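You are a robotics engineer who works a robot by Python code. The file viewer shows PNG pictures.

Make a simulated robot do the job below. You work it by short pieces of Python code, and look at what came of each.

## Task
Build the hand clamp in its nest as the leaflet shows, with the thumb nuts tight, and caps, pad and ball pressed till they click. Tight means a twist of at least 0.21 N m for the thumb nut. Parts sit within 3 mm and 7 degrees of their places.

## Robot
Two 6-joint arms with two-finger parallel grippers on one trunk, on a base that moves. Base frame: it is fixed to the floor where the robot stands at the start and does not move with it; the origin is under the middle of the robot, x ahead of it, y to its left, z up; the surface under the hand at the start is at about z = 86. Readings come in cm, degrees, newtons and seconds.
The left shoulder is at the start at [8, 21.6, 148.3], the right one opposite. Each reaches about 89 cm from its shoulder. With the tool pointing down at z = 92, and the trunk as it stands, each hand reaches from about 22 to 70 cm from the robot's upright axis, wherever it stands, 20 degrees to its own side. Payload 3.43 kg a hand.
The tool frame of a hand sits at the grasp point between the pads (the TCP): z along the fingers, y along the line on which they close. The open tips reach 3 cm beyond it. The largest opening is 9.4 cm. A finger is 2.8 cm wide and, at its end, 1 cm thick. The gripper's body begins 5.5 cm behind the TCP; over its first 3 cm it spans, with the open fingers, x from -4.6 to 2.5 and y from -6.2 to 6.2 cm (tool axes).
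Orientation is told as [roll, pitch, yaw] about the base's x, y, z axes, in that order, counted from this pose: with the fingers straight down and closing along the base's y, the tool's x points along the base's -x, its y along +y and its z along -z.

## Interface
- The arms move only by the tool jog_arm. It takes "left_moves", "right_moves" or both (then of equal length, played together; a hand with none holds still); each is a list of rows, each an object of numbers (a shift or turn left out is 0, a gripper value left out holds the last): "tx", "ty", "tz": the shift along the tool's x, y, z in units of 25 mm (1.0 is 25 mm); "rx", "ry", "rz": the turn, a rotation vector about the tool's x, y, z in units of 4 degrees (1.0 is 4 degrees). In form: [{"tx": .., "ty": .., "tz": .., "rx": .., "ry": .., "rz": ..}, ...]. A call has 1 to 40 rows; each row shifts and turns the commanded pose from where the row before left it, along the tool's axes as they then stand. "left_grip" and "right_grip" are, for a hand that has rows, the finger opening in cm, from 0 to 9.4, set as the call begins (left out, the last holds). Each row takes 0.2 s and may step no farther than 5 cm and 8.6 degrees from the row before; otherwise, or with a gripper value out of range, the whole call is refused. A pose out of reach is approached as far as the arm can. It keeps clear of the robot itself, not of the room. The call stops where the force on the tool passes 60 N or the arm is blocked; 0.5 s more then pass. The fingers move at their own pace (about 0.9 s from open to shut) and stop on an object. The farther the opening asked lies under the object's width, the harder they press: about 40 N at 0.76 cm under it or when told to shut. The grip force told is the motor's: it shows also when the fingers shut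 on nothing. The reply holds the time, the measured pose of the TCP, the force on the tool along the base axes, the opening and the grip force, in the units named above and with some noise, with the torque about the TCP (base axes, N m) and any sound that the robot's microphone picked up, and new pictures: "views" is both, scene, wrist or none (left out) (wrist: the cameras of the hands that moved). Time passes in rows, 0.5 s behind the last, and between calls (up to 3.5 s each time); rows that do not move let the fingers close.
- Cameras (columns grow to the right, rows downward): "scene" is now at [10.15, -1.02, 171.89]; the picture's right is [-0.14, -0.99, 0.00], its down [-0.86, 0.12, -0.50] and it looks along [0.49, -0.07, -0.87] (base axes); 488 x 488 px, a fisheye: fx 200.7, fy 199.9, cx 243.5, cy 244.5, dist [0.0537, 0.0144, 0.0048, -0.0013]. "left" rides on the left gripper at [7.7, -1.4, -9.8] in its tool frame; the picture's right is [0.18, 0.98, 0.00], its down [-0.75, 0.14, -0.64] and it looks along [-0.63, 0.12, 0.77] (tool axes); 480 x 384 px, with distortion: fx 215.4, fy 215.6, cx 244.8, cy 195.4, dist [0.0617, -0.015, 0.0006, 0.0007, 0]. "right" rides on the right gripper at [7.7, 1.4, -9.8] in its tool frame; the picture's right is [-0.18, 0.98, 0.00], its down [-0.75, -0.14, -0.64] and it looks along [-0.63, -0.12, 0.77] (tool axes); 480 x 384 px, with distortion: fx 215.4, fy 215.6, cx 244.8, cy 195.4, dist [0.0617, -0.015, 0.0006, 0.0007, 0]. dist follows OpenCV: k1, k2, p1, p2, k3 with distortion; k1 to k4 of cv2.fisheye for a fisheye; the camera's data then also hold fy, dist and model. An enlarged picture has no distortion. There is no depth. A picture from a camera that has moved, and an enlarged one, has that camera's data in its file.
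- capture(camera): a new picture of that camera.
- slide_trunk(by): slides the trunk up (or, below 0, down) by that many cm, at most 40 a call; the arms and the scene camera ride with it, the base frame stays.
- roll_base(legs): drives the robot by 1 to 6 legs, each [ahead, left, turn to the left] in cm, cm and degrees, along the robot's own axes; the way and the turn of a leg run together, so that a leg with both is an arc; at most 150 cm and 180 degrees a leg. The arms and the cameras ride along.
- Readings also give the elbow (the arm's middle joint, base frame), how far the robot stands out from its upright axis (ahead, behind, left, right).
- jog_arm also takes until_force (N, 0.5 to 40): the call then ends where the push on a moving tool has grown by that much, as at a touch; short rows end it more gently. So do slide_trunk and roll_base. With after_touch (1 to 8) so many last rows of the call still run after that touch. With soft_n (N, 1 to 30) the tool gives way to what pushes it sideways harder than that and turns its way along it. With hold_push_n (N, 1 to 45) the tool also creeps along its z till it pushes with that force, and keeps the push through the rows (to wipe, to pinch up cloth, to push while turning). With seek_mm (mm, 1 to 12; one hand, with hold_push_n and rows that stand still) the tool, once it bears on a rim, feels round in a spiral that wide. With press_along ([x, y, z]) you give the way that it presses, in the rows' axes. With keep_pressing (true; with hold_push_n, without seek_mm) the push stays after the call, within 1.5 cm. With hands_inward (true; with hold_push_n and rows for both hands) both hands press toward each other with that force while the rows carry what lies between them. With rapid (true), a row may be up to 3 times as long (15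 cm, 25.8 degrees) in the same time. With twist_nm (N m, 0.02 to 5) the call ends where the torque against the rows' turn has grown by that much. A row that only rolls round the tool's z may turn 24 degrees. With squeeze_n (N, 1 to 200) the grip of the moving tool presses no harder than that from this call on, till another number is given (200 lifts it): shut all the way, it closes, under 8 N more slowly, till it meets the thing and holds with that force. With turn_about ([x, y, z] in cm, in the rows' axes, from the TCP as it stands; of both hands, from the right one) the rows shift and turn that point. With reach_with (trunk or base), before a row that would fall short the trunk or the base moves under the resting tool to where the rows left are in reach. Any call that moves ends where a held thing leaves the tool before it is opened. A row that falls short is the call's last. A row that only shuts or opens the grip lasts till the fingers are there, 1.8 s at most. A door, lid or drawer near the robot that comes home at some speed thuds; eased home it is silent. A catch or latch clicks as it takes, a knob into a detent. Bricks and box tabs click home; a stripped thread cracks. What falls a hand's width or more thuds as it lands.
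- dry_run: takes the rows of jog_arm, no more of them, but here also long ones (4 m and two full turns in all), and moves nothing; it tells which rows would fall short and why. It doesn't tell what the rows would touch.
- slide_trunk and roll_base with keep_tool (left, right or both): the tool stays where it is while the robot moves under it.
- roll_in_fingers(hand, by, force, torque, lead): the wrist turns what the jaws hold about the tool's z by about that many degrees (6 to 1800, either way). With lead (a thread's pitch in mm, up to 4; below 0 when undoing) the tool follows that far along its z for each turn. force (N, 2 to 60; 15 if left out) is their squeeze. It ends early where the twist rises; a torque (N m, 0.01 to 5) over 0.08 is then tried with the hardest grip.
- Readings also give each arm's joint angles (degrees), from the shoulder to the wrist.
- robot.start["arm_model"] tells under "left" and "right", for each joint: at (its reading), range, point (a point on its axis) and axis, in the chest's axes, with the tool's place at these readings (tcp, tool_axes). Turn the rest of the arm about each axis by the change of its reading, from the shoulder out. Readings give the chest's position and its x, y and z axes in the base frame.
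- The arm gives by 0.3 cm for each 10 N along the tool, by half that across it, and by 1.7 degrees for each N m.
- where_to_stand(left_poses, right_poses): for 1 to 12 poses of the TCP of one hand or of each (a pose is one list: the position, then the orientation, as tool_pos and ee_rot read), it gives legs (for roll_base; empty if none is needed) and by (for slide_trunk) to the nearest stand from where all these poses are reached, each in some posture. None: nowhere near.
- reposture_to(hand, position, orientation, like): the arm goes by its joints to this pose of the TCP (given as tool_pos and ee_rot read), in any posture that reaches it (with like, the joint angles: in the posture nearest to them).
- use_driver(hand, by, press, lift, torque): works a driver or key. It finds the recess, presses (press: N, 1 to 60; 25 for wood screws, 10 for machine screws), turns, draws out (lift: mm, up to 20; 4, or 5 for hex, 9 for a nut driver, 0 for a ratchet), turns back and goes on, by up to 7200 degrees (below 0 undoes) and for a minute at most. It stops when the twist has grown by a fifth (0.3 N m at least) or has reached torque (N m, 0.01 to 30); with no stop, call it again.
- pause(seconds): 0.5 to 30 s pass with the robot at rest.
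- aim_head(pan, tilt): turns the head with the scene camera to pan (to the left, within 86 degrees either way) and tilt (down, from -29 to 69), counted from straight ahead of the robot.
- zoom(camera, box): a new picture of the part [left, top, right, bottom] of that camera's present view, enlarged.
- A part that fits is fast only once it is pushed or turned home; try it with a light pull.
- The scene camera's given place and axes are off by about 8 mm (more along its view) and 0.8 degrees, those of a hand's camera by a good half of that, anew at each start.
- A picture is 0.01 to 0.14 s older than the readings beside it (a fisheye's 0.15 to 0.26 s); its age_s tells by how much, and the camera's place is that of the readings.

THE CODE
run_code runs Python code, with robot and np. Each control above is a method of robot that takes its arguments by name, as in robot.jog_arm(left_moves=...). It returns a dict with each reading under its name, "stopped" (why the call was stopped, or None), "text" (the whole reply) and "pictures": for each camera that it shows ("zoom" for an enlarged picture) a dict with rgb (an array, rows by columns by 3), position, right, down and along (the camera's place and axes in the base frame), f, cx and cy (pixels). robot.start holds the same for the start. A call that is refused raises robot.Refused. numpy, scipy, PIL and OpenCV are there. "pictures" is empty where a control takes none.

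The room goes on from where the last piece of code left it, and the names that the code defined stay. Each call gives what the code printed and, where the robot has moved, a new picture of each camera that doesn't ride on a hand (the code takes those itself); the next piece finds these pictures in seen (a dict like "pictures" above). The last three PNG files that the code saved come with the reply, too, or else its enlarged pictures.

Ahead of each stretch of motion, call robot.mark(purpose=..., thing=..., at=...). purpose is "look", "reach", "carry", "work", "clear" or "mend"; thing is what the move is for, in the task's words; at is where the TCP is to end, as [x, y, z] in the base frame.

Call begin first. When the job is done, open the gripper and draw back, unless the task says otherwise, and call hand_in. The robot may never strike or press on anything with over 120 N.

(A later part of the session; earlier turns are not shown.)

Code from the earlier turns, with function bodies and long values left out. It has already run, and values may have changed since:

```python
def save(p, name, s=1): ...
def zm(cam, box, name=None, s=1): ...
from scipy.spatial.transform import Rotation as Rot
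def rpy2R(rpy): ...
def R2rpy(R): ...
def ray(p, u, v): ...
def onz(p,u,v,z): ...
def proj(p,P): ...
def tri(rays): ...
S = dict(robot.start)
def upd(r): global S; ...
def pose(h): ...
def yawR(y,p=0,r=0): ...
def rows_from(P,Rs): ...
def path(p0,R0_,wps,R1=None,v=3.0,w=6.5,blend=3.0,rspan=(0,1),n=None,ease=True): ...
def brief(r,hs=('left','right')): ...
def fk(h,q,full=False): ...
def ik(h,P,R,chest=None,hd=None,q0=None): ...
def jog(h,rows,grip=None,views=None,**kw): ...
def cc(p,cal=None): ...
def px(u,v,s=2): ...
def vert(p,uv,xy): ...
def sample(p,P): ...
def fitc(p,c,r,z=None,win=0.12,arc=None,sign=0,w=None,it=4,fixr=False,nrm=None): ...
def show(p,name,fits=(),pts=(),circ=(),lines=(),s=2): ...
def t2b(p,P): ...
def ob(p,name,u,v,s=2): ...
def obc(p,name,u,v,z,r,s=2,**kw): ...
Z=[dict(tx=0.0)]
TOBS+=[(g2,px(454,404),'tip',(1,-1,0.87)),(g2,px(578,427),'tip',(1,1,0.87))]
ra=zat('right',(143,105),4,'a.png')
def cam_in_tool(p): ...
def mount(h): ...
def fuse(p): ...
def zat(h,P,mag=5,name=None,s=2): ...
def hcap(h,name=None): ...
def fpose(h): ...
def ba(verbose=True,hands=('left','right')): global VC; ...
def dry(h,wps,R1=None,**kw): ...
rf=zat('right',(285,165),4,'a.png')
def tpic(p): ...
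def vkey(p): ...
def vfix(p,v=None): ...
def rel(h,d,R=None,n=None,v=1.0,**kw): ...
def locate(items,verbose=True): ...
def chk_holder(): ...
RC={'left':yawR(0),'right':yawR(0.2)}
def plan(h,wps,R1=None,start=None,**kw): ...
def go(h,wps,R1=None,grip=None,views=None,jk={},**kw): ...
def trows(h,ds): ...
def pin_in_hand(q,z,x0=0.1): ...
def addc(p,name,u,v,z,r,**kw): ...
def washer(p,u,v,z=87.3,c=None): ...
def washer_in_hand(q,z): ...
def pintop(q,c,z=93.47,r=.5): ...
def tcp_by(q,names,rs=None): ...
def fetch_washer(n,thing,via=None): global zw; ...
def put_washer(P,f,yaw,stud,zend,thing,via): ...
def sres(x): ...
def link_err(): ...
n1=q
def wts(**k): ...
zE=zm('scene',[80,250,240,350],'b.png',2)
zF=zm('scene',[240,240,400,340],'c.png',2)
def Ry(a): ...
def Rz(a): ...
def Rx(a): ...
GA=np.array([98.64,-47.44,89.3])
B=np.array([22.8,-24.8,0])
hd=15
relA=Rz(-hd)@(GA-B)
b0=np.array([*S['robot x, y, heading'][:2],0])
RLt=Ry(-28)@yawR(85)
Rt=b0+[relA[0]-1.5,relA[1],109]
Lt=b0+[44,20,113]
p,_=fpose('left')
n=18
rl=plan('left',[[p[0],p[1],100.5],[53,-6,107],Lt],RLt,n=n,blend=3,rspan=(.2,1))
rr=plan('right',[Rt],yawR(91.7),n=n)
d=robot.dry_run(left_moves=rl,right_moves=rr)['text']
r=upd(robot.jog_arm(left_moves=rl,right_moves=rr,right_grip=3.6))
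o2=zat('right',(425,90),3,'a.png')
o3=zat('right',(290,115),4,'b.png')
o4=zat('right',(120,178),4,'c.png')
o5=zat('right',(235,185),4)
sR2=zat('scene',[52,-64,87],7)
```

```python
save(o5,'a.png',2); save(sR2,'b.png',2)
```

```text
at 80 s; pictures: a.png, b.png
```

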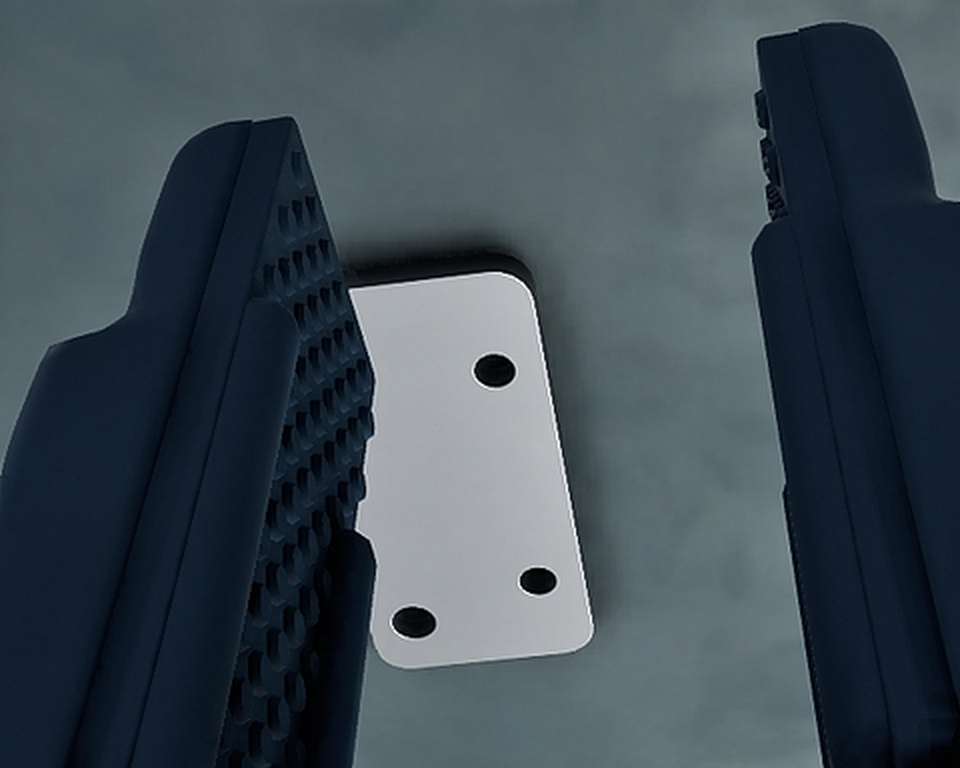

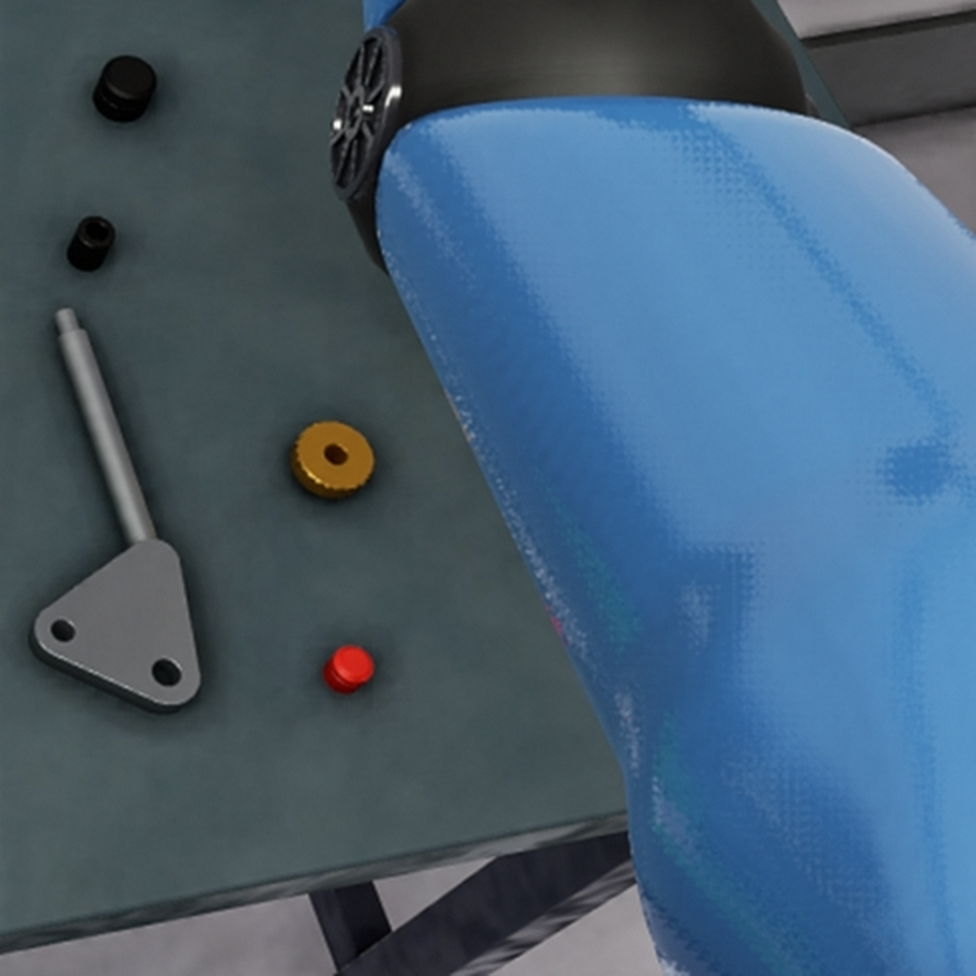

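```python
addc(o2,'nut1',573,145,87.45,.45,win=.08); addc(o2,'Hb',785,543,87.25,.55); addc(o2,'Hs',635,689,87.25,.45); addc(ra,'Hb',314,171,87.25,.55); addc(ra,'Hs',672,315,87.25,.45)
addc(o3,'sp1',678,447,88.0,.44,win=.06); ob(rf,'sp1',516,350); addc(o3,'pad',236,299,88,.83,win=.06); ob(rf,'pad',318,757)
TOBS+=[(o5,px(292,117),'tip',(1,-1,3.63)),(o5,px(757,39),'tip',(1,1,3.63)),(o5,px(375,380),'tip',(-1,-1,3.63))]
W=ba(); print({k:W[k] for k in ('nut1','Hb','Hs','sp1','pad','ball','hR','sR')})
q=vfix(o4)
for zt in (87.25,):
    f1=fitc(q,onz(cc(q),*px(421,230),zt),.55); f2=fitc(q,onz(cc(q),*px(202,256),zt),.45); print(f1['c'],f1['r'],f2['c'],f2['r'],np.linalg.norm(f1['c']-f2['c']))
    e=[onz(cc(q),*px(*uv),zt) for uv in ((652,654),(285,308),(712,629),(364,294))]; print(e)
robot.mark(purpose='reach',thing='clamp arm',at=list(GA))
r=upd(robot.roll_base(legs=[[13.8,-9.4,15]])); brief(r); print(r['robot x, y, heading'],r['stands out'],r['chest position'])
```

```text
nut1 [ 53.47 -59.82  87.45] 0.494 0.006
Hb [ 45.72 -50.58  87.25] 0.56 0.006
Hs [ 47.91 -47.14  87.25] 0.463 0.007
Hb [ 45.6  -50.36  87.25] 0.557 0.006
Hs [ 47.81 -46.93  87.25] 0.459 0.006
sp1 [ 64.59 -53.    88.  ] 0.496 0.004
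pad [ 72.12 -56.73  88.  ] 0.946 0.004
cal L [-0.06 -0.53 -0.28  0.22  0.04 -0.03] sd [0.02 0.05 0.07 0.11 0.08 0.06]
cal R [ 0.04 -0.11  0.1   0.2   0.1  -0.29] sd [0.03 0.05 0.06 0.14 0.09 0.09]
g [ 1.39  0.09  2.99  2.46 -6.37  2.16  3.94]
worst [('tip', 'right', 0.083), ('tip', 'left', 0.067), ('cap1', 'left', 0.045), ('p2', 'left', 0.041), ('tip', 'right', 0.039), ('r2', 'left', 0.039)]
view corr max [0.07 0.06 0.06 0.06 0.03 0.16]
{'nut1': array([ 53.44, -59.75,  87.42]), 'Hb': array([ 45.62, -50.44,  87.13]), 'Hs': array([ 47.84, -46.99,  87.14]), 'sp1': array([ 64.6 , -52.95,  88.  ]), 'pad': array([ 72.12, -56.68,  87.95]), 'ball': array([ 59.17, -69.2 ,  87.92]), 'hR': array([ 51.34, -27.37,  90.19]), 'sR': array([ 47.91, -26.53,  94.87])}
[ 96.47 -51.58  87.25] 0.5503561390638684 [101.27 -51.69  87.25] 0.45332261717596706 4.803319995380443
[array([ 97.18, -39.45,  87.25]), array([100.32, -50.27,  87.25]), array([ 95.34, -40.04,  87.25]), array([ 98.48, -50.34,  87.25])]
left [60.32, 5.91, 113.18] [-27.9, -2.3, 100.8] F [1.1, -0.3, -0.2] T [0.0, 0.05, -0.02] w 3.31 g 0.0
right [97.47, -47.59, 108.67] [0.2, -0.1, 106.4] F [-0.2, 0.2, -0.6] T [0.01, 0.01, -0.01] w 3.63 g 0.0
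t 82.0 stopped: None []
[22.92, -24.53, 15.1] [71.0, 41.0, 38.1, 52.4] [23.18, -24.4, 148.23]
at 82 s; pictures: scene
```

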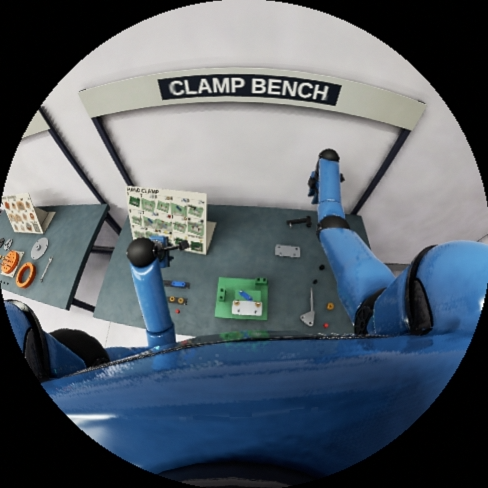

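```python
for h in RC: RC[h]=Rz(15.0)@RC[h]
p1_=zat('right',[98.5,-48,87.2],3.5,'a.png'); p1b=zat('right',[79.5,-40,87],3.5,'c.png')
r=upd(robot.slide_trunk(by=-15)); brief(r); print(r['left_elbow'],r['right_elbow'])
p2_=zat('right',[98.8,-50,87.2],2.6,'b.png')
```

```text
left [60.02, 5.97, 98.32] [-28.0, -2.3, 100.8] F [-0.6, 0.4, -0.1] T [0.0, 0.0, -0.02] w 3.31 g 0.0
right [97.17, -47.65, 94.16] [0.0, -0.1, 106.6] F [0.5, 0.1, -0.6] T [-0.02, -0.01, 0.01] w 3.63 g 0.0
t 84.4 stopped: None []
[25.48, -1.14, 97.12] [65.69, -45.22, 111.54]
at 84 s; pictures: scene, a.png, c.png, b.png
```

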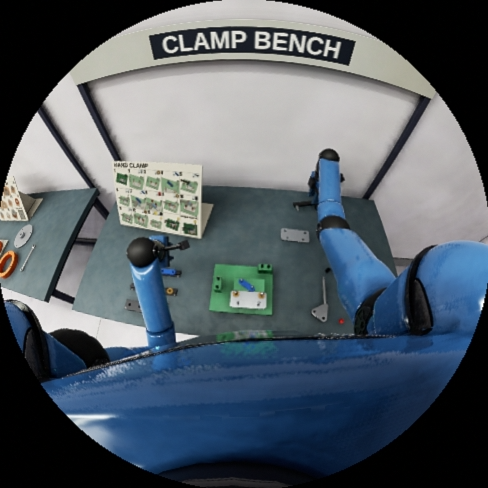

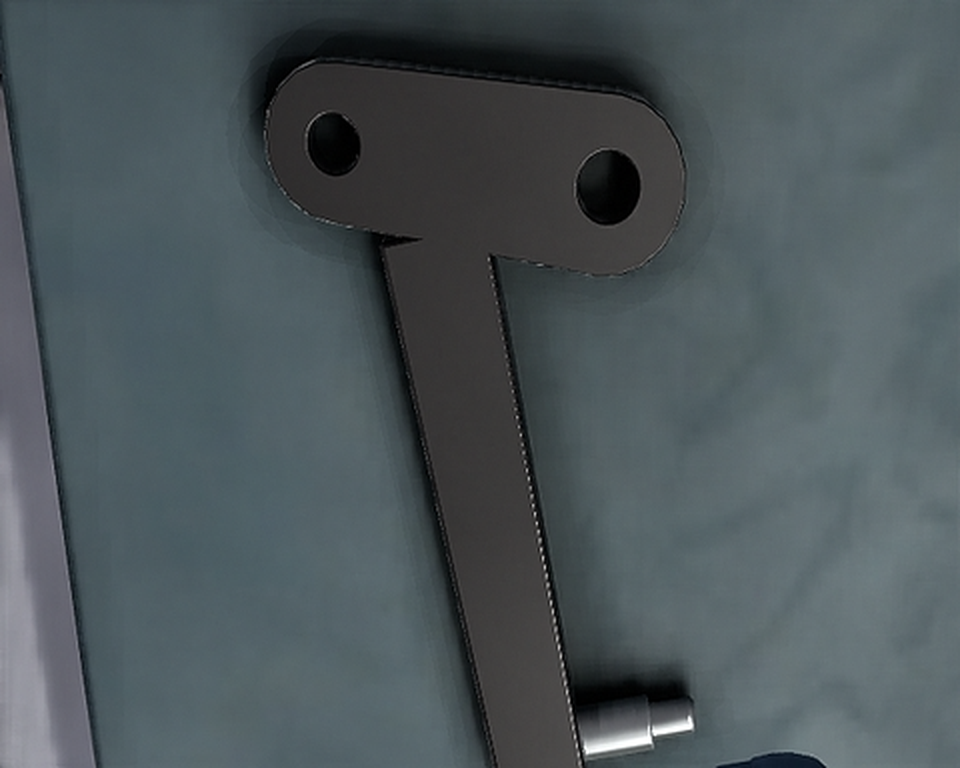

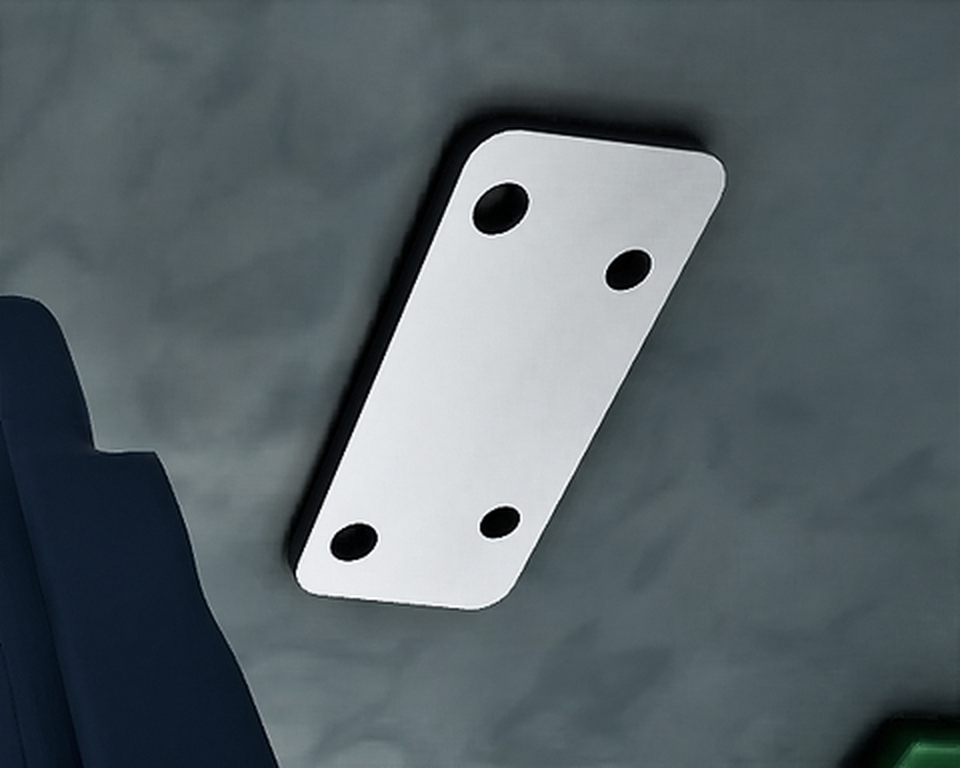

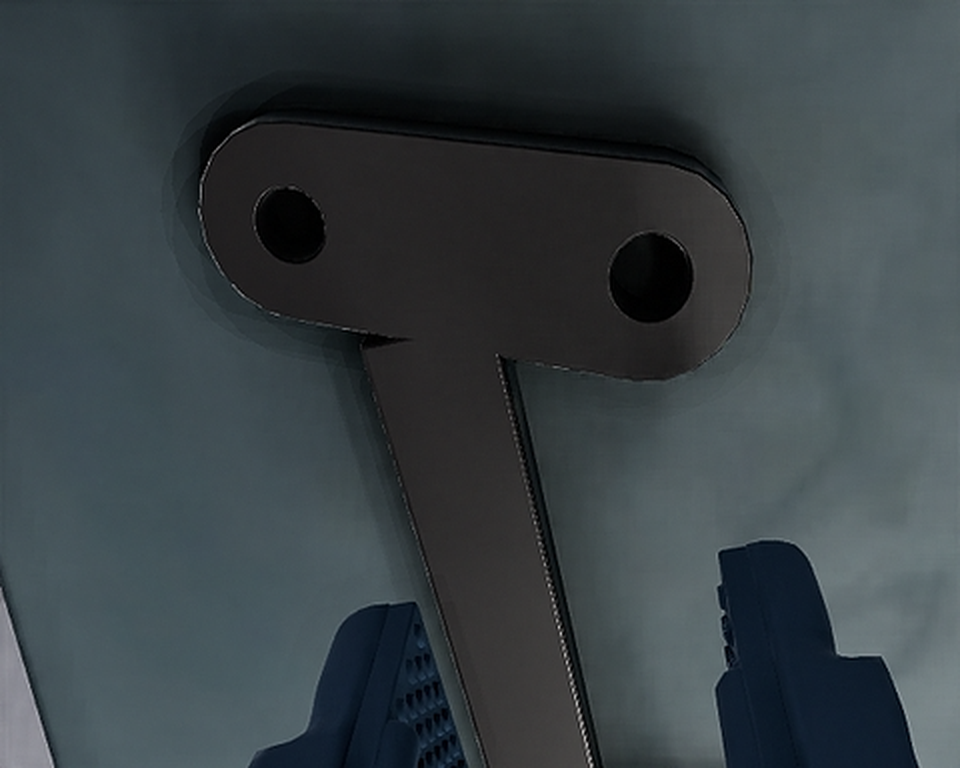

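```python
for p,a,b in ((o4,(421,230),(202,256)),(p1_,(608,187),(333,143)),(p2_,(651,277),(290,225))):
    addc(p,'Ab',*a,87.2,.55); addc(p,'As',*b,87.2,.45)
for n,a,b,r_ in (('CbL',(413,622),(354,541),.55),('CsL',(538,581),(500,522),.45),('CsR',(495,370),(629,270),.45)):
    addc(o5,n,*a,87.,r_); addc(p1b,n,*b,87.,r_)
W=ba(); print({k:W[k] for k in ('Ab','As','CbL','CsL','CsR','Hb','Hs')})
q=cc(vfix(p2_)); q1=cc(vfix(p1_)); zt=(W['Ab'][2]+W['As'][2])/2
e=[onz(q,*px(*uv),zt) for uv in ((363,350),(484,760),(499,356),(590,760))]+[onz(q1,*px(*uv),zt) for uv in ((385,250),(494,760),(491,256),(581,760))]
db=(e[5]-e[4])+(e[7]-e[6]); db/=np.linalg.norm(db); nb=np.array([db[1],-db[0],0]); print(np.degrees(np.arctan2(db[1],db[0])))
print([(round(float((x-W['Ab'])@db),2),round(float((x-W['Ab'])@nb),2)) for x in e+[W['As']]])
sp=[onz(q1,*px(*uv),zt-.6) for uv in ((690,714),(650,722))]; print([(round(float((x-W['Ab'])@db),2),round(float((x-W['Ab'])@nb),2)) for x in sp])
print(vfix(p2_)['tp'])
```

```text
Ab [ 96.49 -51.54  87.2 ] 0.551 0.006
As [101.3  -51.66  87.2 ] 0.454 0.008
Ab [ 96.55 -51.36  87.2 ] 0.568 0.002
As [101.36 -51.48  87.2 ] 0.46 0.006
Ab [ 96.61 -51.51  87.2 ] 0.565 0.006
As [101.43 -51.63  87.2 ] 0.453 0.006
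CbL [ 81.   -35.81  87.  ] 0.562 0.006
CbL [ 81.22 -35.53  87.  ] 0.57 0.006
CsL [ 77.62 -36.77  87.  ] 0.462 0.006
CsL [ 77.84 -36.49  87.  ] 0.472 0.006
CsR [ 77.56 -43.42  87.  ] 0.469 0.006
CsR [ 77.78 -43.14  87.  ] 0.472 0.006
cal L [-0.06 -0.52 -0.28  0.24  0.04 -0.02] sd [0.02 0.05 0.07 0.1  0.07 0.06]
cal R [ 0.04 -0.1   0.1   0.26  0.11 -0.34] sd [0.02 0.05 0.06 0.13 0.08 0.08]
g [ 1.39  0.09  2.99  2.44 -6.37  2.16  3.94]
worst [('tip', 'right', 0.076), ('tip', 'left', 0.069), ('cap1', 'left', 0.045), ('p2', 'left', 0.041), ('tip', 'right', 0.04), ('r2', 'left', 0.039)]
view corr max [0.08 0.06 0.06 0.06 0.03 0.16]
{'Ab': array([ 96.59, -51.46,  87.11]), 'As': array([101.43, -51.58,  87.1 ]), 'CbL': array([ 81.1 , -35.48,  86.68]), 'CsL': array([ 77.69, -36.45,  86.68]), 'CsR': array([ 77.63, -43.15,  86.67]), 'Hb': array([ 45.62, -50.45,  87.13]), 'Hs': array([ 47.84, -47.  ,  87.15])}
106.44179425369448
[(0.2, 4.14), (7.5, 4.15), (0.62, 2.26), (7.84, 2.25), (0.24, 4.11), (10.3, 4.13), (0.67, 2.24), (10.64, 2.22), (-1.48, 4.61)]
[(10.28, -0.3), (10.31, 0.6)]
[ 97.06 -47.6   94.06]
at 84 s; pictures: none, as the robot has not moved
```

```python
G=W['Ab']+3.4*db+3.19*nb; G[2]=89.2; print(G)
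robot.mark(purpose='reach',thing='clamp arm',at=list(G))
RC['right']=yawR(106.6)
r=go('right',[[G[0],G[1],91.5],G],yawR(106.45),start=vfix(p2_)['tp'],v=1.5,blend=1.5)
def arm_holes(q,z,a,b):
    f1=fitc(q,np.r_[a[:2],z],.555,win=.2,it=2); f1=fitc(q,f1['c'],.555,win=.06); f2=fitc(q,np.r_[b[:2],z],.455,win=.2,it=2); f2=fitc(q,f2['c'],.455,win=.06); return f1,f2
q=zat('right',(235,130),2.4); f1,f2=arm_holes(q,87.11,W['Ab'],W['As']); show(q,'a.png',[f1,f2]); print(f1['c'],f2['c'],f1['r'],f2['r'],np.linalg.norm(f1['c']-f2['c']))
v=locate([(q,f1['uv'],W['Ab']),(q,f2['uv'],W['As'])]); tp=vfix(q,v)['tp']; print(tp,'err',G-tp,(G-tp)@nb,(G-tp)@db)
```

```text
[ 98.69 -47.3   89.2 ]
right [98.82, -47.28, 90.04] [-0.8, 0.0, 106.5] F [-2.4, 1.4, 16.8] T [0.12, -0.29, 0.02] w 3.62 g 0.1
t 85.8 stopped: None ["right joints allow a turn about the tool's z of: [280.0, -60.0]"]
[ 96.65 -51.46  87.11] [101.41 -51.68  87.11] 0.5795557806768408 0.4392114932893609 4.758352833906077
view corr [ 0.02  0.07 -0.06 -0.01  0.01 -0.02] res 0.06453871579243087
[ 98.77 -47.21  90.18] err [-0.08 -0.09 -0.98] -0.10078701335236513 -0.06087165031111188
at 86 s; pictures: scene, a.png
```

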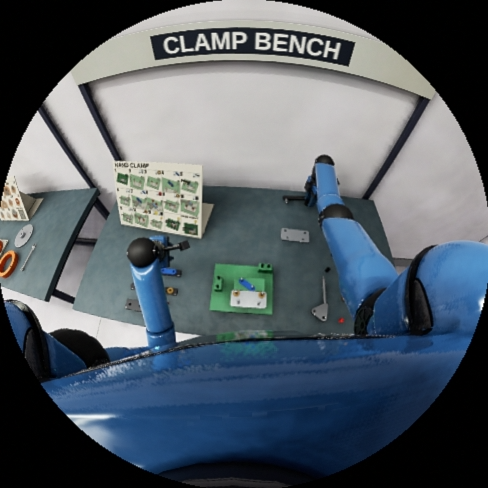

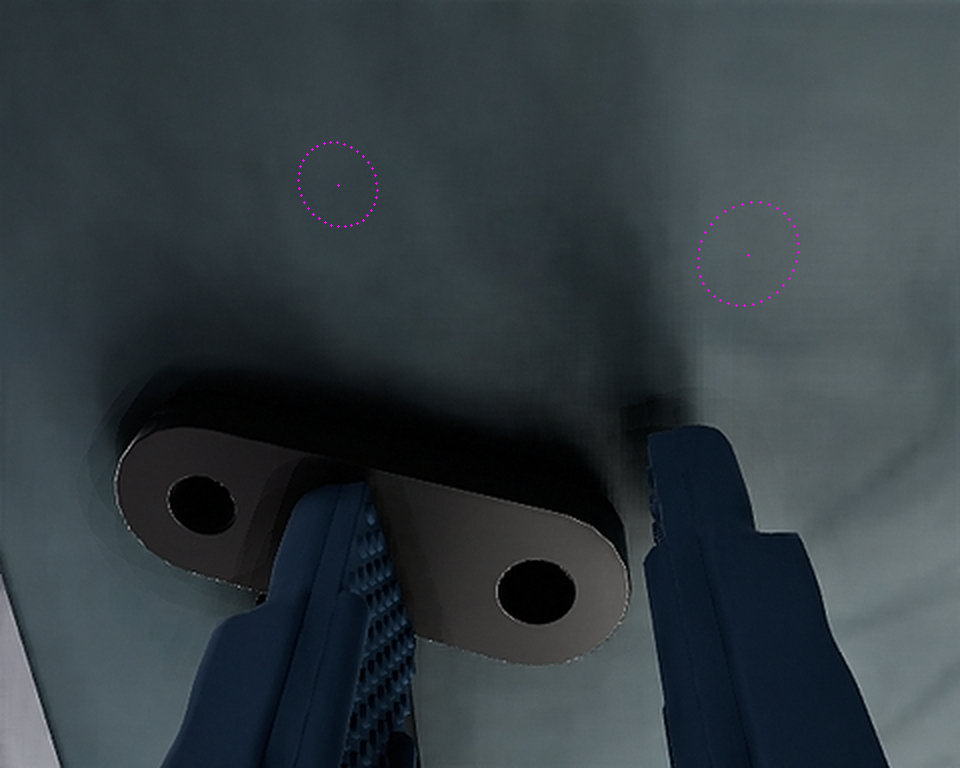

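```python
qa=q; print(onz(cc(qa),*px(537,592),87.11),onz(cc(qa),*px(202,505),87.11))
robot.mark(purpose='mend',thing='clamp arm',at=[98.8,-47.3,92.3])
r=jog('right',trows('right',[[0,0,.8],[0,0,1.2],[0,0,1.0]]))
p3_=zat('right',(235,160),2.4,'a.png'); s3=zat('scene',[98,-44,87],9,'b.png'); hcap('right','c.png');
```

```text
[ 98.55 -46.48  87.11] [103.3  -47.36  87.11]
right [98.98, -47.32, 92.25] [0.0, -0.1, 106.6] F [-0.1, 0.2, -0.1] T [-0.02, 0.0, 0.02] w 3.65 g 0.1
t 87.3 stopped: None ["right joints allow a turn about the tool's z of: [280.0, -60.0]"]
at 87 s; pictures: scene, a.png, b.png, c.png
```

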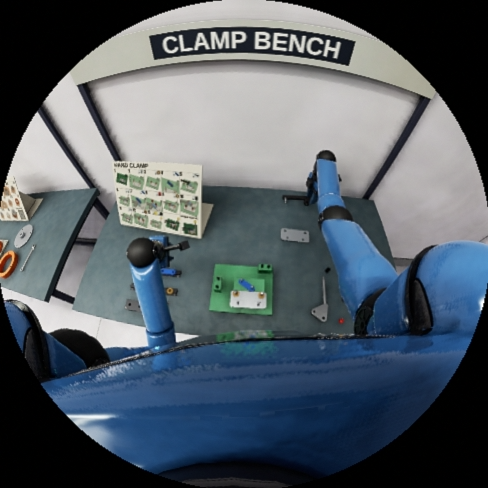

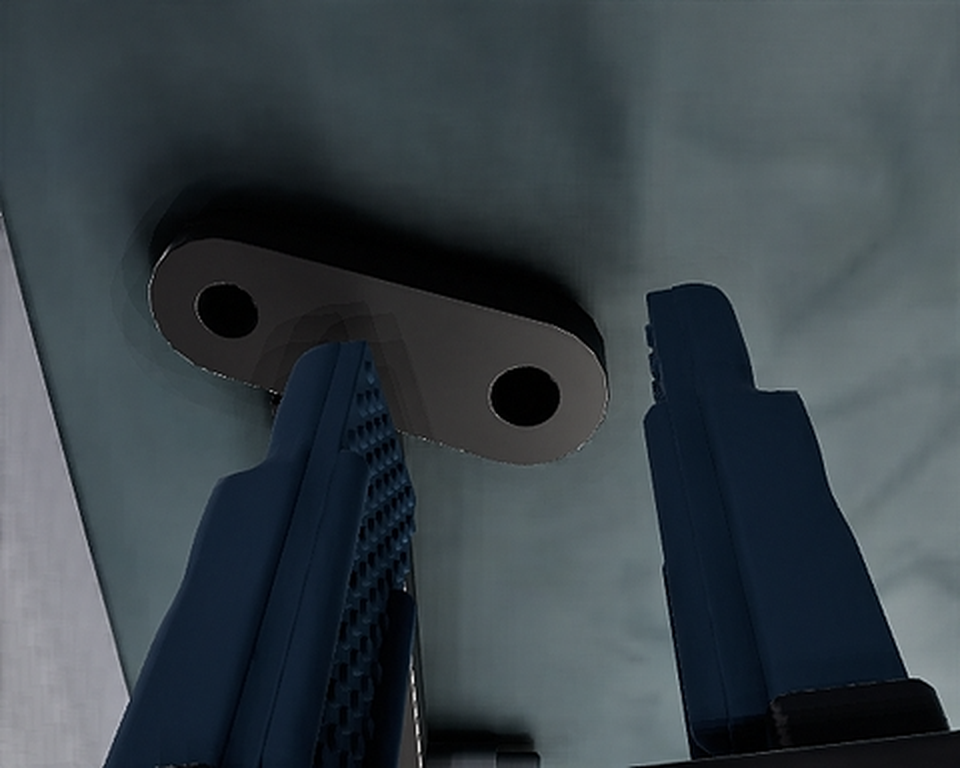

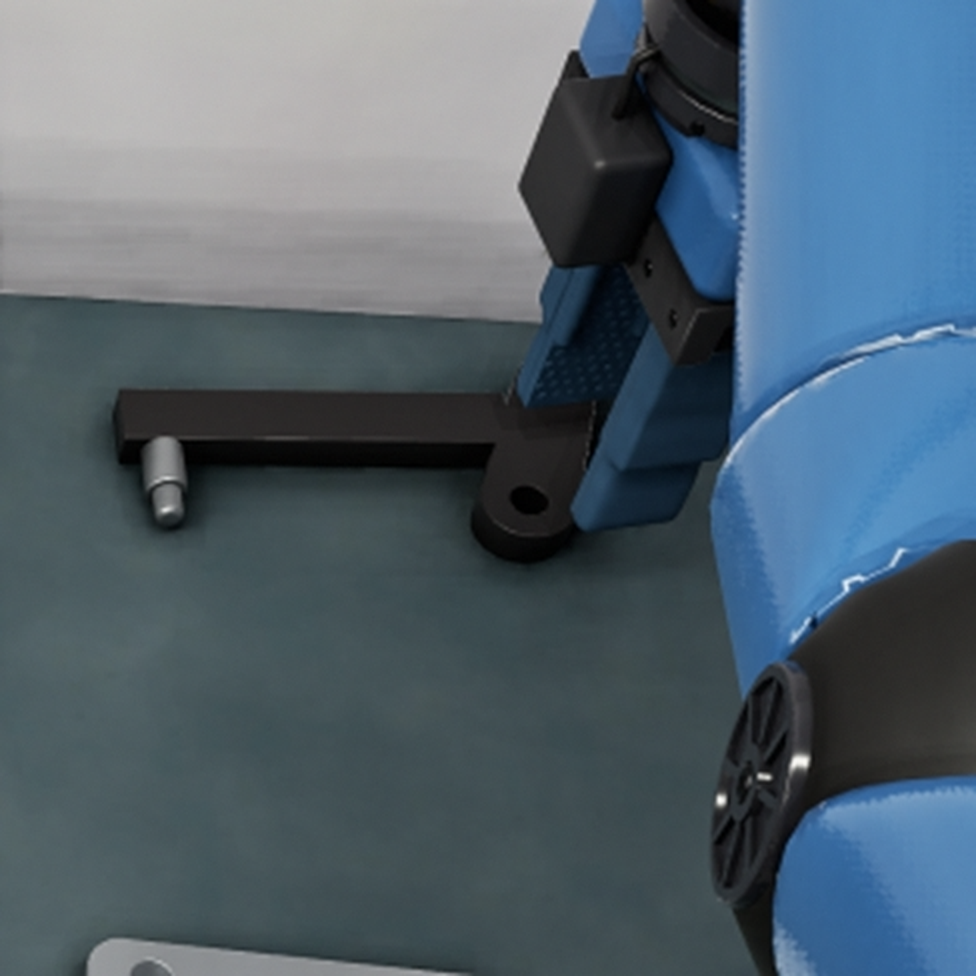

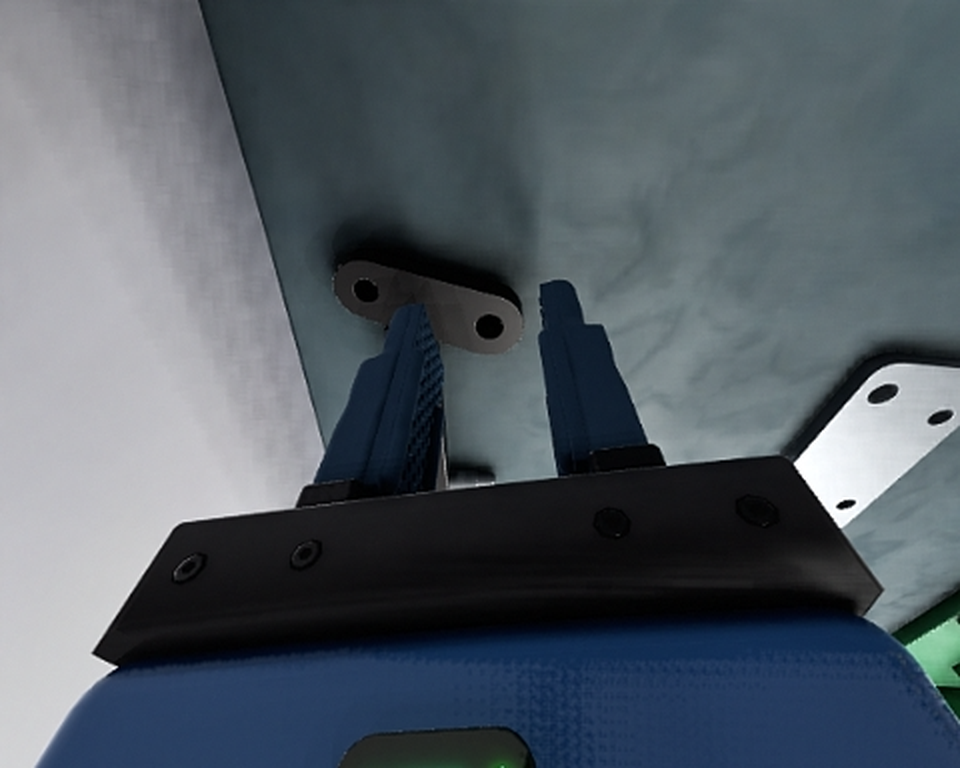

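```python
f1,f2=arm_holes(p3_,87.11,[98.55,-46.48],[103.3,-47.36]); print(f1['c'],f2['c'],f1['r'],f2['r'],np.linalg.norm(f1['c']-f2['c']))
Ab,As=f1['c'],f2['c']
def arm_axes(Ab,As):
    a=np.degrees(np.arctan2(*(As-Ab)[1::-1]))+90+np.degrees(np.arctan2(1.48,4.61)); return a,Rz(a)@[1.,0,0],Rz(a-90)@[1.,0,0]
ya,db,nb=arm_axes(Ab,As); G=Ab+3.4*db+3.19*nb; G[2]=89.2; print(ya,G)
print('wall',onz(cc(zE),*px(60,333),0),onz(cc(zE),*px(237,292),0))
ch=np.array(S['chest position'])
for z,dz in ((94.5,0),(94,0),(89.2,-5),(89.2,-6)): print(z,dz,ik('right',[G[0],G[1],z],yawR(ya),ch+[0,0,dz]))
print(S['left_joint angles'],S['right_joint angles'],ch)
print(dry('right',[[G[0],G[1],94.7]],yawR(ya),v=2))
```

```text
[ 98.72 -46.1   87.11] [103.44 -47.11  87.11] 0.5644987791286369 0.4587171696279143 4.823584354335691
95.67670528869463 [101.56 -42.4   89.2 ]
wall [100.66 152.15   0.  ] [104.59 120.41   0.  ]
94.5 0 (array([ 14.1,  63.6,   0. ,  23.1,   0. , -86.8, -95. ]), 0.0, 21.1)
94 0 (array([ 14.1,  64.5,   0. ,  20.3,   0. , -84.8, -95. ]), 0.0, 18.3)
89.2 -5 (array([ 14.1,  64.1,   0. ,  21.6,   0. , -85.7, -95. ]), 0.0, 19.6)
89.2 -6 (array([ 14.1,  62.8,   0. ,  26.1,   0. , -88.9, -95. ]), 0.0, 24.1)
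[-4.0, -4.4, 0.0, 138.7, -2.0, -106.3, 88.1] [18.9, 52.8, 0.0, 41.1, 0.1, -93.9, -110.3] [ 22.75 -24.34 133.25]
every row is in reach
at 87 s; pictures: scene
```

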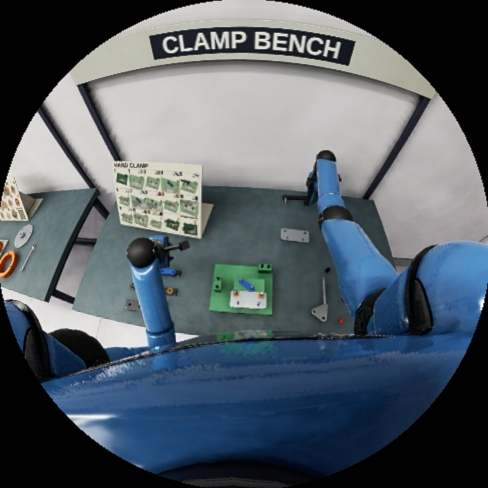

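```python
robot.mark(purpose='mend',thing='clamp arm',at=list(G))
r=go('right',[[G[0],G[1],94.7]],yawR(ya),v=2,start=p3_['tp'])
p4_=zat('right',(235,130),2.4); f1,f2=arm_holes(p4_,87.11,Ab,As); show(p4_,'a.png',[f1,f2]); print(f1['c'],f2['c'],f1['r'],f2['r'],np.linalg.norm(f1['c']-f2['c']),f1['rms'],f2['rms'])
ya2,db,nb=arm_axes(f1['c'],f2['c']); G2=f1['c']+3.4*db+3.19*nb; print(ya2,G2,p4_['tp'],(G2-p4_['tp'])@nb,(G2-p4_['tp'])@db)
```

```text
right [101.67, -42.61, 94.69] [0.1, 0.0, 95.8] F [-0.7, 0.1, -0.5] T [0.01, 0.01, -0.01] w 3.65 g 0.0
t 88.7 stopped: None ["right joints allow a turn about the tool's z of: [260.0, -70.0]"]
[ 98.77 -46.18  87.11] [103.5  -47.18  87.11] 0.5700588716302082 0.45505851764018984 4.835869991725263 0.003640795265884067 0.004401841409914509
95.85309107511948 [101.6  -42.47  87.11] [101.6  -42.55  94.7 ] 0.00010703057514949948 0.07339660733954467
at 89 s; pictures: scene, a.png
```

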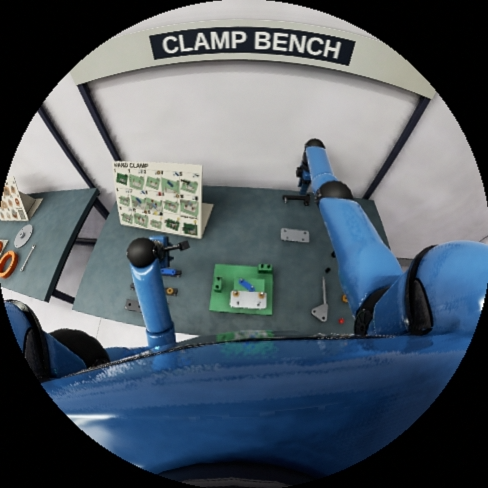

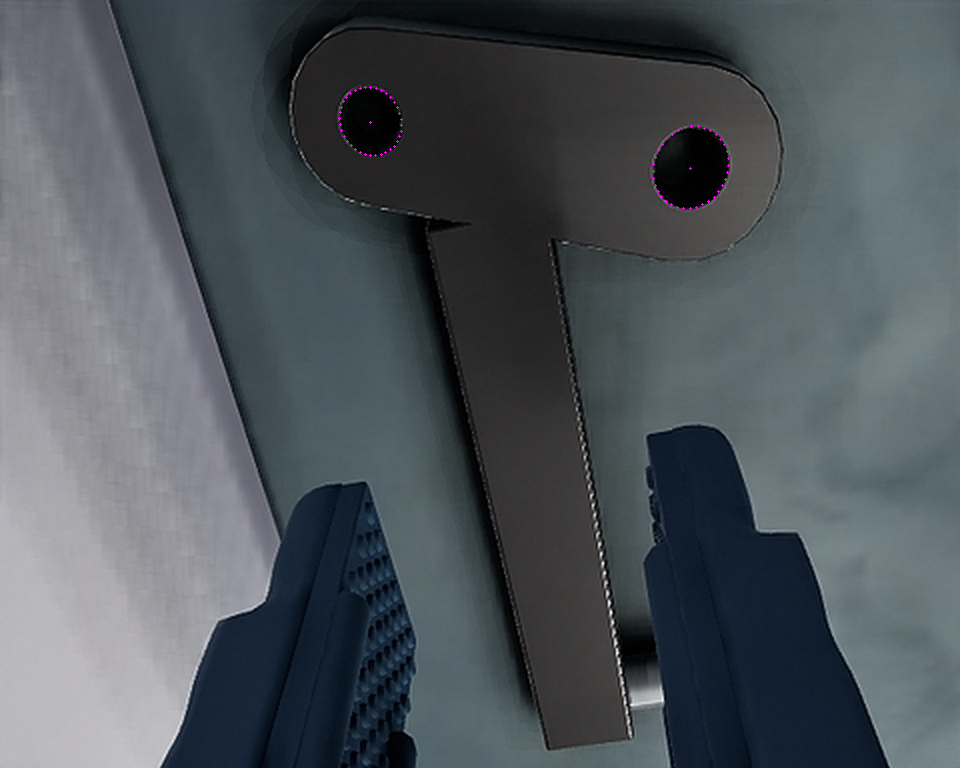

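```python
Ab,As=f1['c'],f2['c']
robot.mark(purpose='reach',thing='clamp arm',at=[G2[0],G2[1],89.2])
r=upd(robot.slide_trunk(by=-5.5,until_force=5)); brief(r)
q=zat('right',(235,135),2.4); f1,f2=arm_holes(q,87.11,Ab,As); show(q,'a.png',[f1,f2]); print(f1['c'],f2['c'],f1['r'],f2['r'],np.linalg.norm(f1['c']-f2['c']),f1['rms'],f2['rms'])
ya2,db,nb=arm_axes(f1['c'],f2['c']); G2=f1['c']+3.4*db+3.19*nb; print(ya2,G2,q['tp'],(G2-q['tp'])@nb,(G2-q['tp'])@db)
```

```text
left [60.0, 6.02, 92.8] [-27.9, -2.3, 100.8] F [-0.1, 0.1, -0.8] T [-0.03, 0.0, -0.01] w 3.31 g 0.0
right [101.55, -42.55, 89.3] [0.1, 0.0, 95.8] F [-0.6, -0.6, 0.2] T [-0.02, -0.02, -0.01] w 3.65 g 0.1
t 92.7 stopped: None []
[ 98.66 -46.1   87.11] [103.39 -47.11  87.11] 0.5709641074997972 0.45128304199212343 4.838998572652349 0.003613663375290732 0.004056598096710384
95.74739142756896 [101.49 -42.4   87.11] [101.49 -42.48  89.22] 0.01152448984260636 0.08277474301044356
at 93 s; pictures: scene, a.png
```

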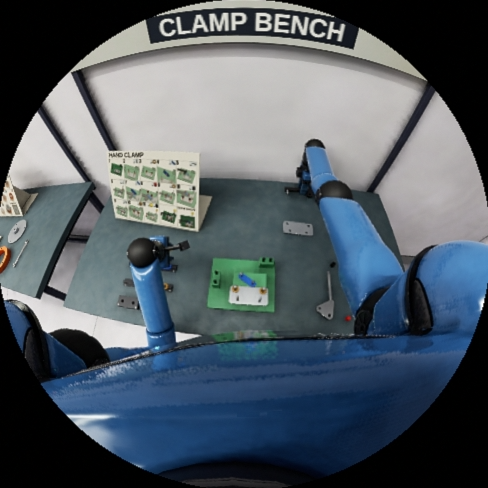

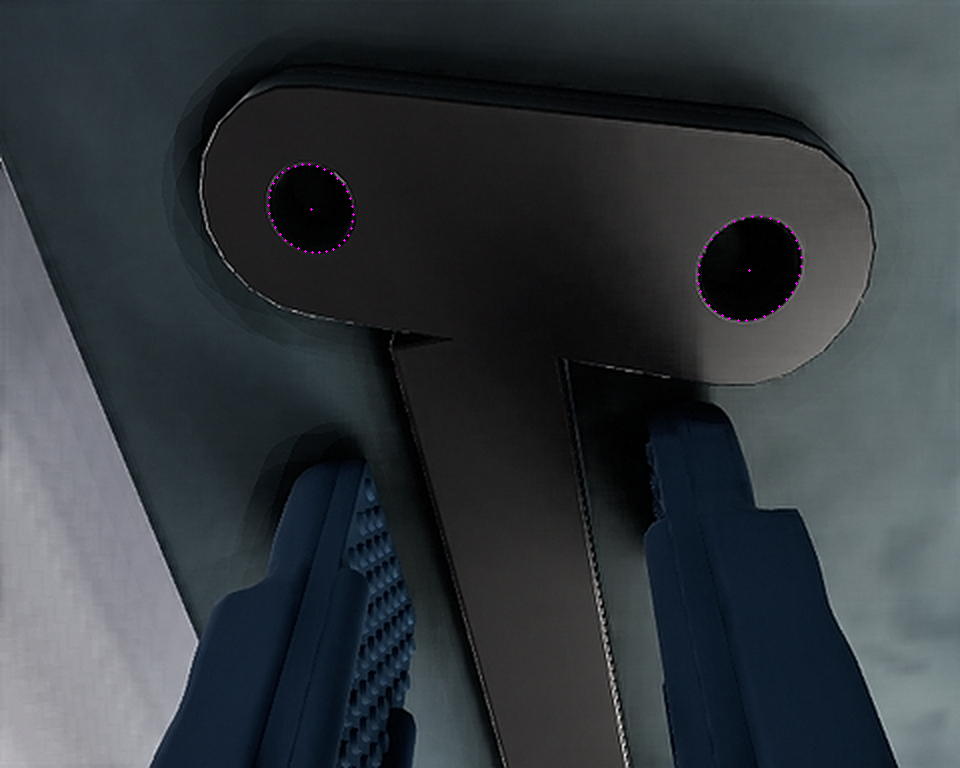

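```python
r=jog('right',Z,grip=0.0,squeeze_n=45)
def holes_in_hand(q,z,a,b,ra=.56,rb=.455,D=None):
    t=tpic(q); f1=fitc(t,np.r_[a[:2],z],ra,win=.25,it=2); f1=fitc(t,f1['c'],ra,win=.06); f2=fitc(t,np.r_[b[:2],z],rb,win=.25,it=2); f2=fitc(t,f2['c'],rb,win=.06)
    print('in hand',f1['c'],f2['c'],round(f1['r'],3),round(f2['r'],3),round(np.linalg.norm(f1['c']-f2['c']),3),round(f1['rms'],3),round(f2['rms'],3)); return f1,f2
q=zat('right',(235,135),2.4); h1_,h2_=holes_in_hand(q,-2.11,[-3.3,3.19],[-4.8,-1.42])
robot.mark(purpose='carry',thing='clamp arm',at=[54,-15.2,93.9])
r=upd(robot.slide_trunk(by=20.5)); brief(r); print(r['chest position'],r['trunk travel left (down, up)'])
q=zat('right',(235,135),2.4); h1_,h2_=holes_in_hand(q,-2.11,h1_['c'],h2_['c']); show(tpic(q),'a.png',[h1_,h2_]);
```

```text
right [101.57, -42.55, 89.26] [0.1, -0.1, 95.4] F [-0.9, -0.3, -0.1] T [0.04, 0.02, 0.02] w 1.95 g 39.9
t 93.5 stopped: None ["right joints allow a turn about the tool's z of: [260.0, -70.0]"]
in hand [-3.31  3.19 -2.11] [-4.78 -1.44 -2.11] 0.573 0.456 4.855 0.003 0.004
left [59.92, 5.91, 113.25] [-27.9, -2.2, 100.9] F [-0.2, 0.5, 0.0] T [0.0, 0.04, -0.02] w 3.31 g 0.0
right [101.72, -42.6, 109.61] [0.1, 0.0, 95.2] F [0.0, -0.1, -3.7] T [0.05, -0.04, -0.01] w 1.95 g 39.8
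t 96.6 stopped: None []
[22.8, -24.46, 148.21] [-81.4, 2.6]
in hand [-3.3   3.2  -2.11] [-4.79 -1.43 -2.11] 0.567 0.459 4.865 0.004 0.004
at 97 s; pictures: scene, a.png
```

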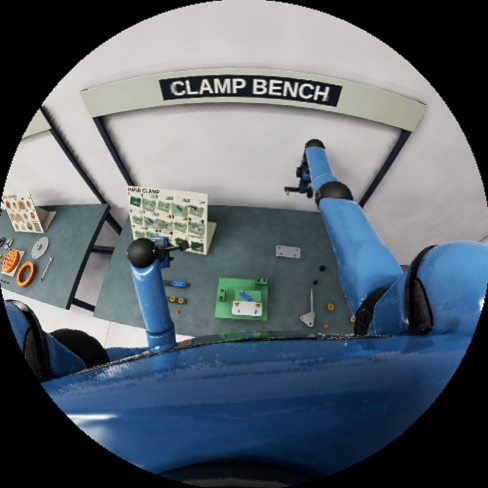

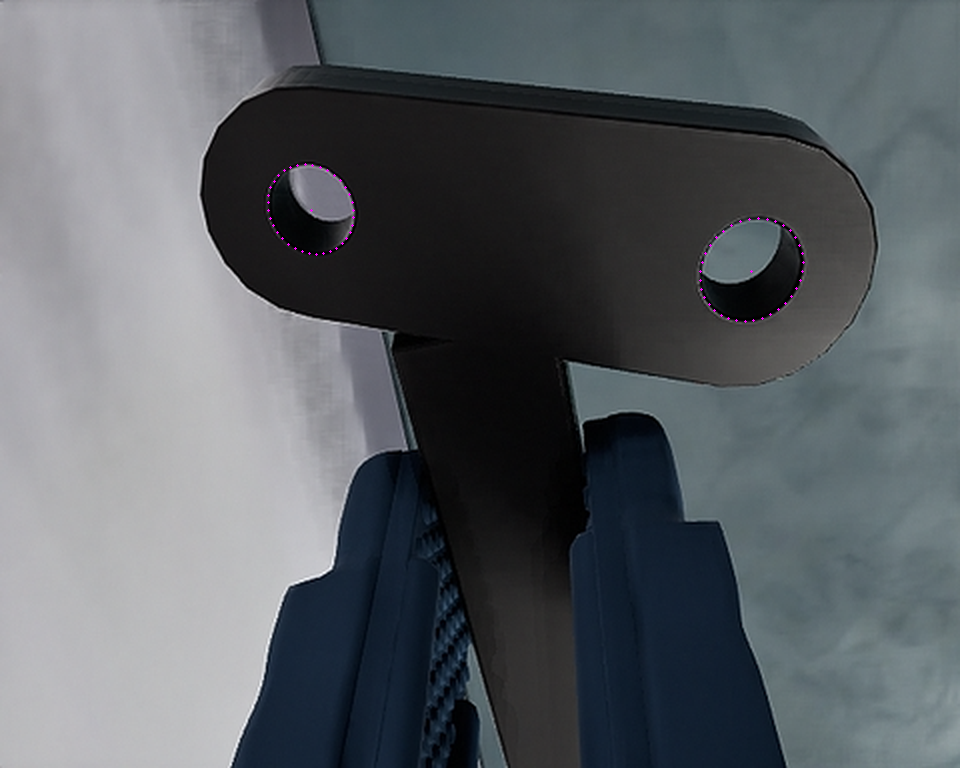

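```python
def equiv(P,R,st):
    bx,by,bh=S['robot x, y, heading']; Pr=Rz(-st[2])@(np.array(P,float)-[st[0],st[1],0]); return Rz(bh)@Pr+[bx,by,0], Rz(bh-st[2])@R
def test(h,P,y,st):
    Pe,Re=equiv(P,yawR(y),st); p=fpose(h)[0]
    Pm=Pe.copy(); Pm[2]=max(98.5,Pe[2])
    P_,Rs=path(p,RC[h],[[(p[0]+Pm[0])/2,(p[1]+Pm[1])/2,101],Pm,Pe],Re,n=30,ease=False,rspan=(0,.5)); t=robot.dry_run(**{h+'_moves':rows_from(P_,Rs)})['text']
    return 'ok' if 'every row' in t else ('late:' if ', 30' in t or 'to 30' in t else 'early:')+t[22:130]
T=[('left','cap1',[44.4,6.3,89.3],0),('left','w3',[49.4,9.7,89.6],90),('right','handle',[49,-50,89.2],0),('right','cap2',[44.7,-57.3,89.3],0),('right','sp2',[48.5,-77,89.5],0),('right','nut2',[48.7,-71,89.3],0),('right','nut1',[53.4,-59.8,89.3],0),('right','cover',[79.4,-39.8,89.2],90),('right','studL',[47.6,-19.8,99],0)]
for st in ((17,-25,0),(15,-24,0),(18,-26,-3),(19,-27,0)):
    print(st)
    for h,n,P,y in T:
        t=test(h,P,y,st)
        if t!='ok': print('  ',n,t)
```

```text
(17, -25, 0)
   cap1 late:hort: row 23, 24, 25, 26, 27, 28, 29, 30 (row 23: the arm would meet the robot's body; short by 0.8 cm and 0
   cap2 late:short: row 26, 27, 28, 29, 30 (row 26: the arm would meet the robot's body; short by 1.8 cm and 0.0 degrees;
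(15, -24, 0)
(18, -26, -3)
   cap1 late:hort: row 21, 22, 23, 24, 25, 26, 27, 28, 29, 30 (row 21: the arm would meet the robot's body; short by 1.2 
(19, -27, 0)
   cap1 late:hort: row 21, 22, 23, 24, 25, 26, 27, 28, 29, 30 (row 21: the arm would meet the robot's body; short by 0.6 
   cap2 late:short: row 25, 26, 27, 28, 29, 30 (row 25: the arm would meet the robot's body; short by 1.1 cm and 0.0 degr
at 97 s; pictures: scene
```

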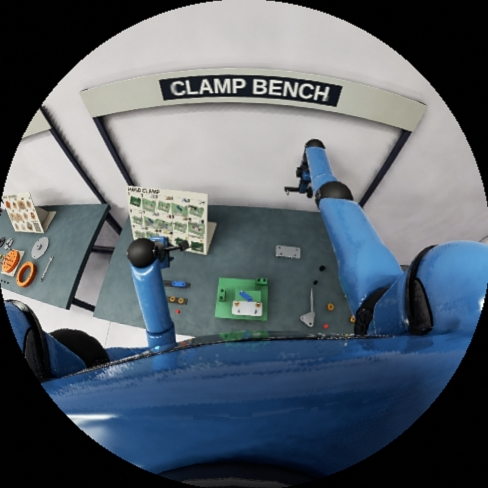

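```python
h0=S['robot x, y, heading'][2]
r=upd(robot.roll_base(legs=[[-8.5,1.36,-15.1]])); brief(r); print(r['robot x, y, heading'])
dh=r['robot x, y, heading'][2]-h0
for h in RC: RC[h]=Rz(dh)@RC[h]
print([R2rpy(RC[h]) for h in RC])
sN3=zat('scene',[53,-22,91],9,'a.png'); sL3=zat('scene',[51,8,87],9,'b.png')
qq=vfix(n1); print(onz(cc(qq),*px(362,371),93.2),onz(cc(qq),*px(291,642),93.2))
```

```text
left [57.97, -4.36, 113.32] [-28.1, -2.2, 85.9] F [-0.1, -0.5, 0.0] T [-0.03, -0.02, 0.01] w 3.31 g 0.1
right [85.83, -62.01, 109.87] [0.0, -0.1, 80.4] F [-0.8, 0.0, -3.8] T [0.01, 0.0, 0.05] w 1.95 g 39.6
t 98.5 stopped: None []
[14.29, -24.06, -0.0]
[array([-27.91,  -2.35,  85.78]), array([ 0.  ,  0.  , 80.88])]
[ 53.34 -24.08  93.2 ] [ 55.55 -20.31  93.2 ]
at 98 s; pictures: scene, a.png, b.png
```

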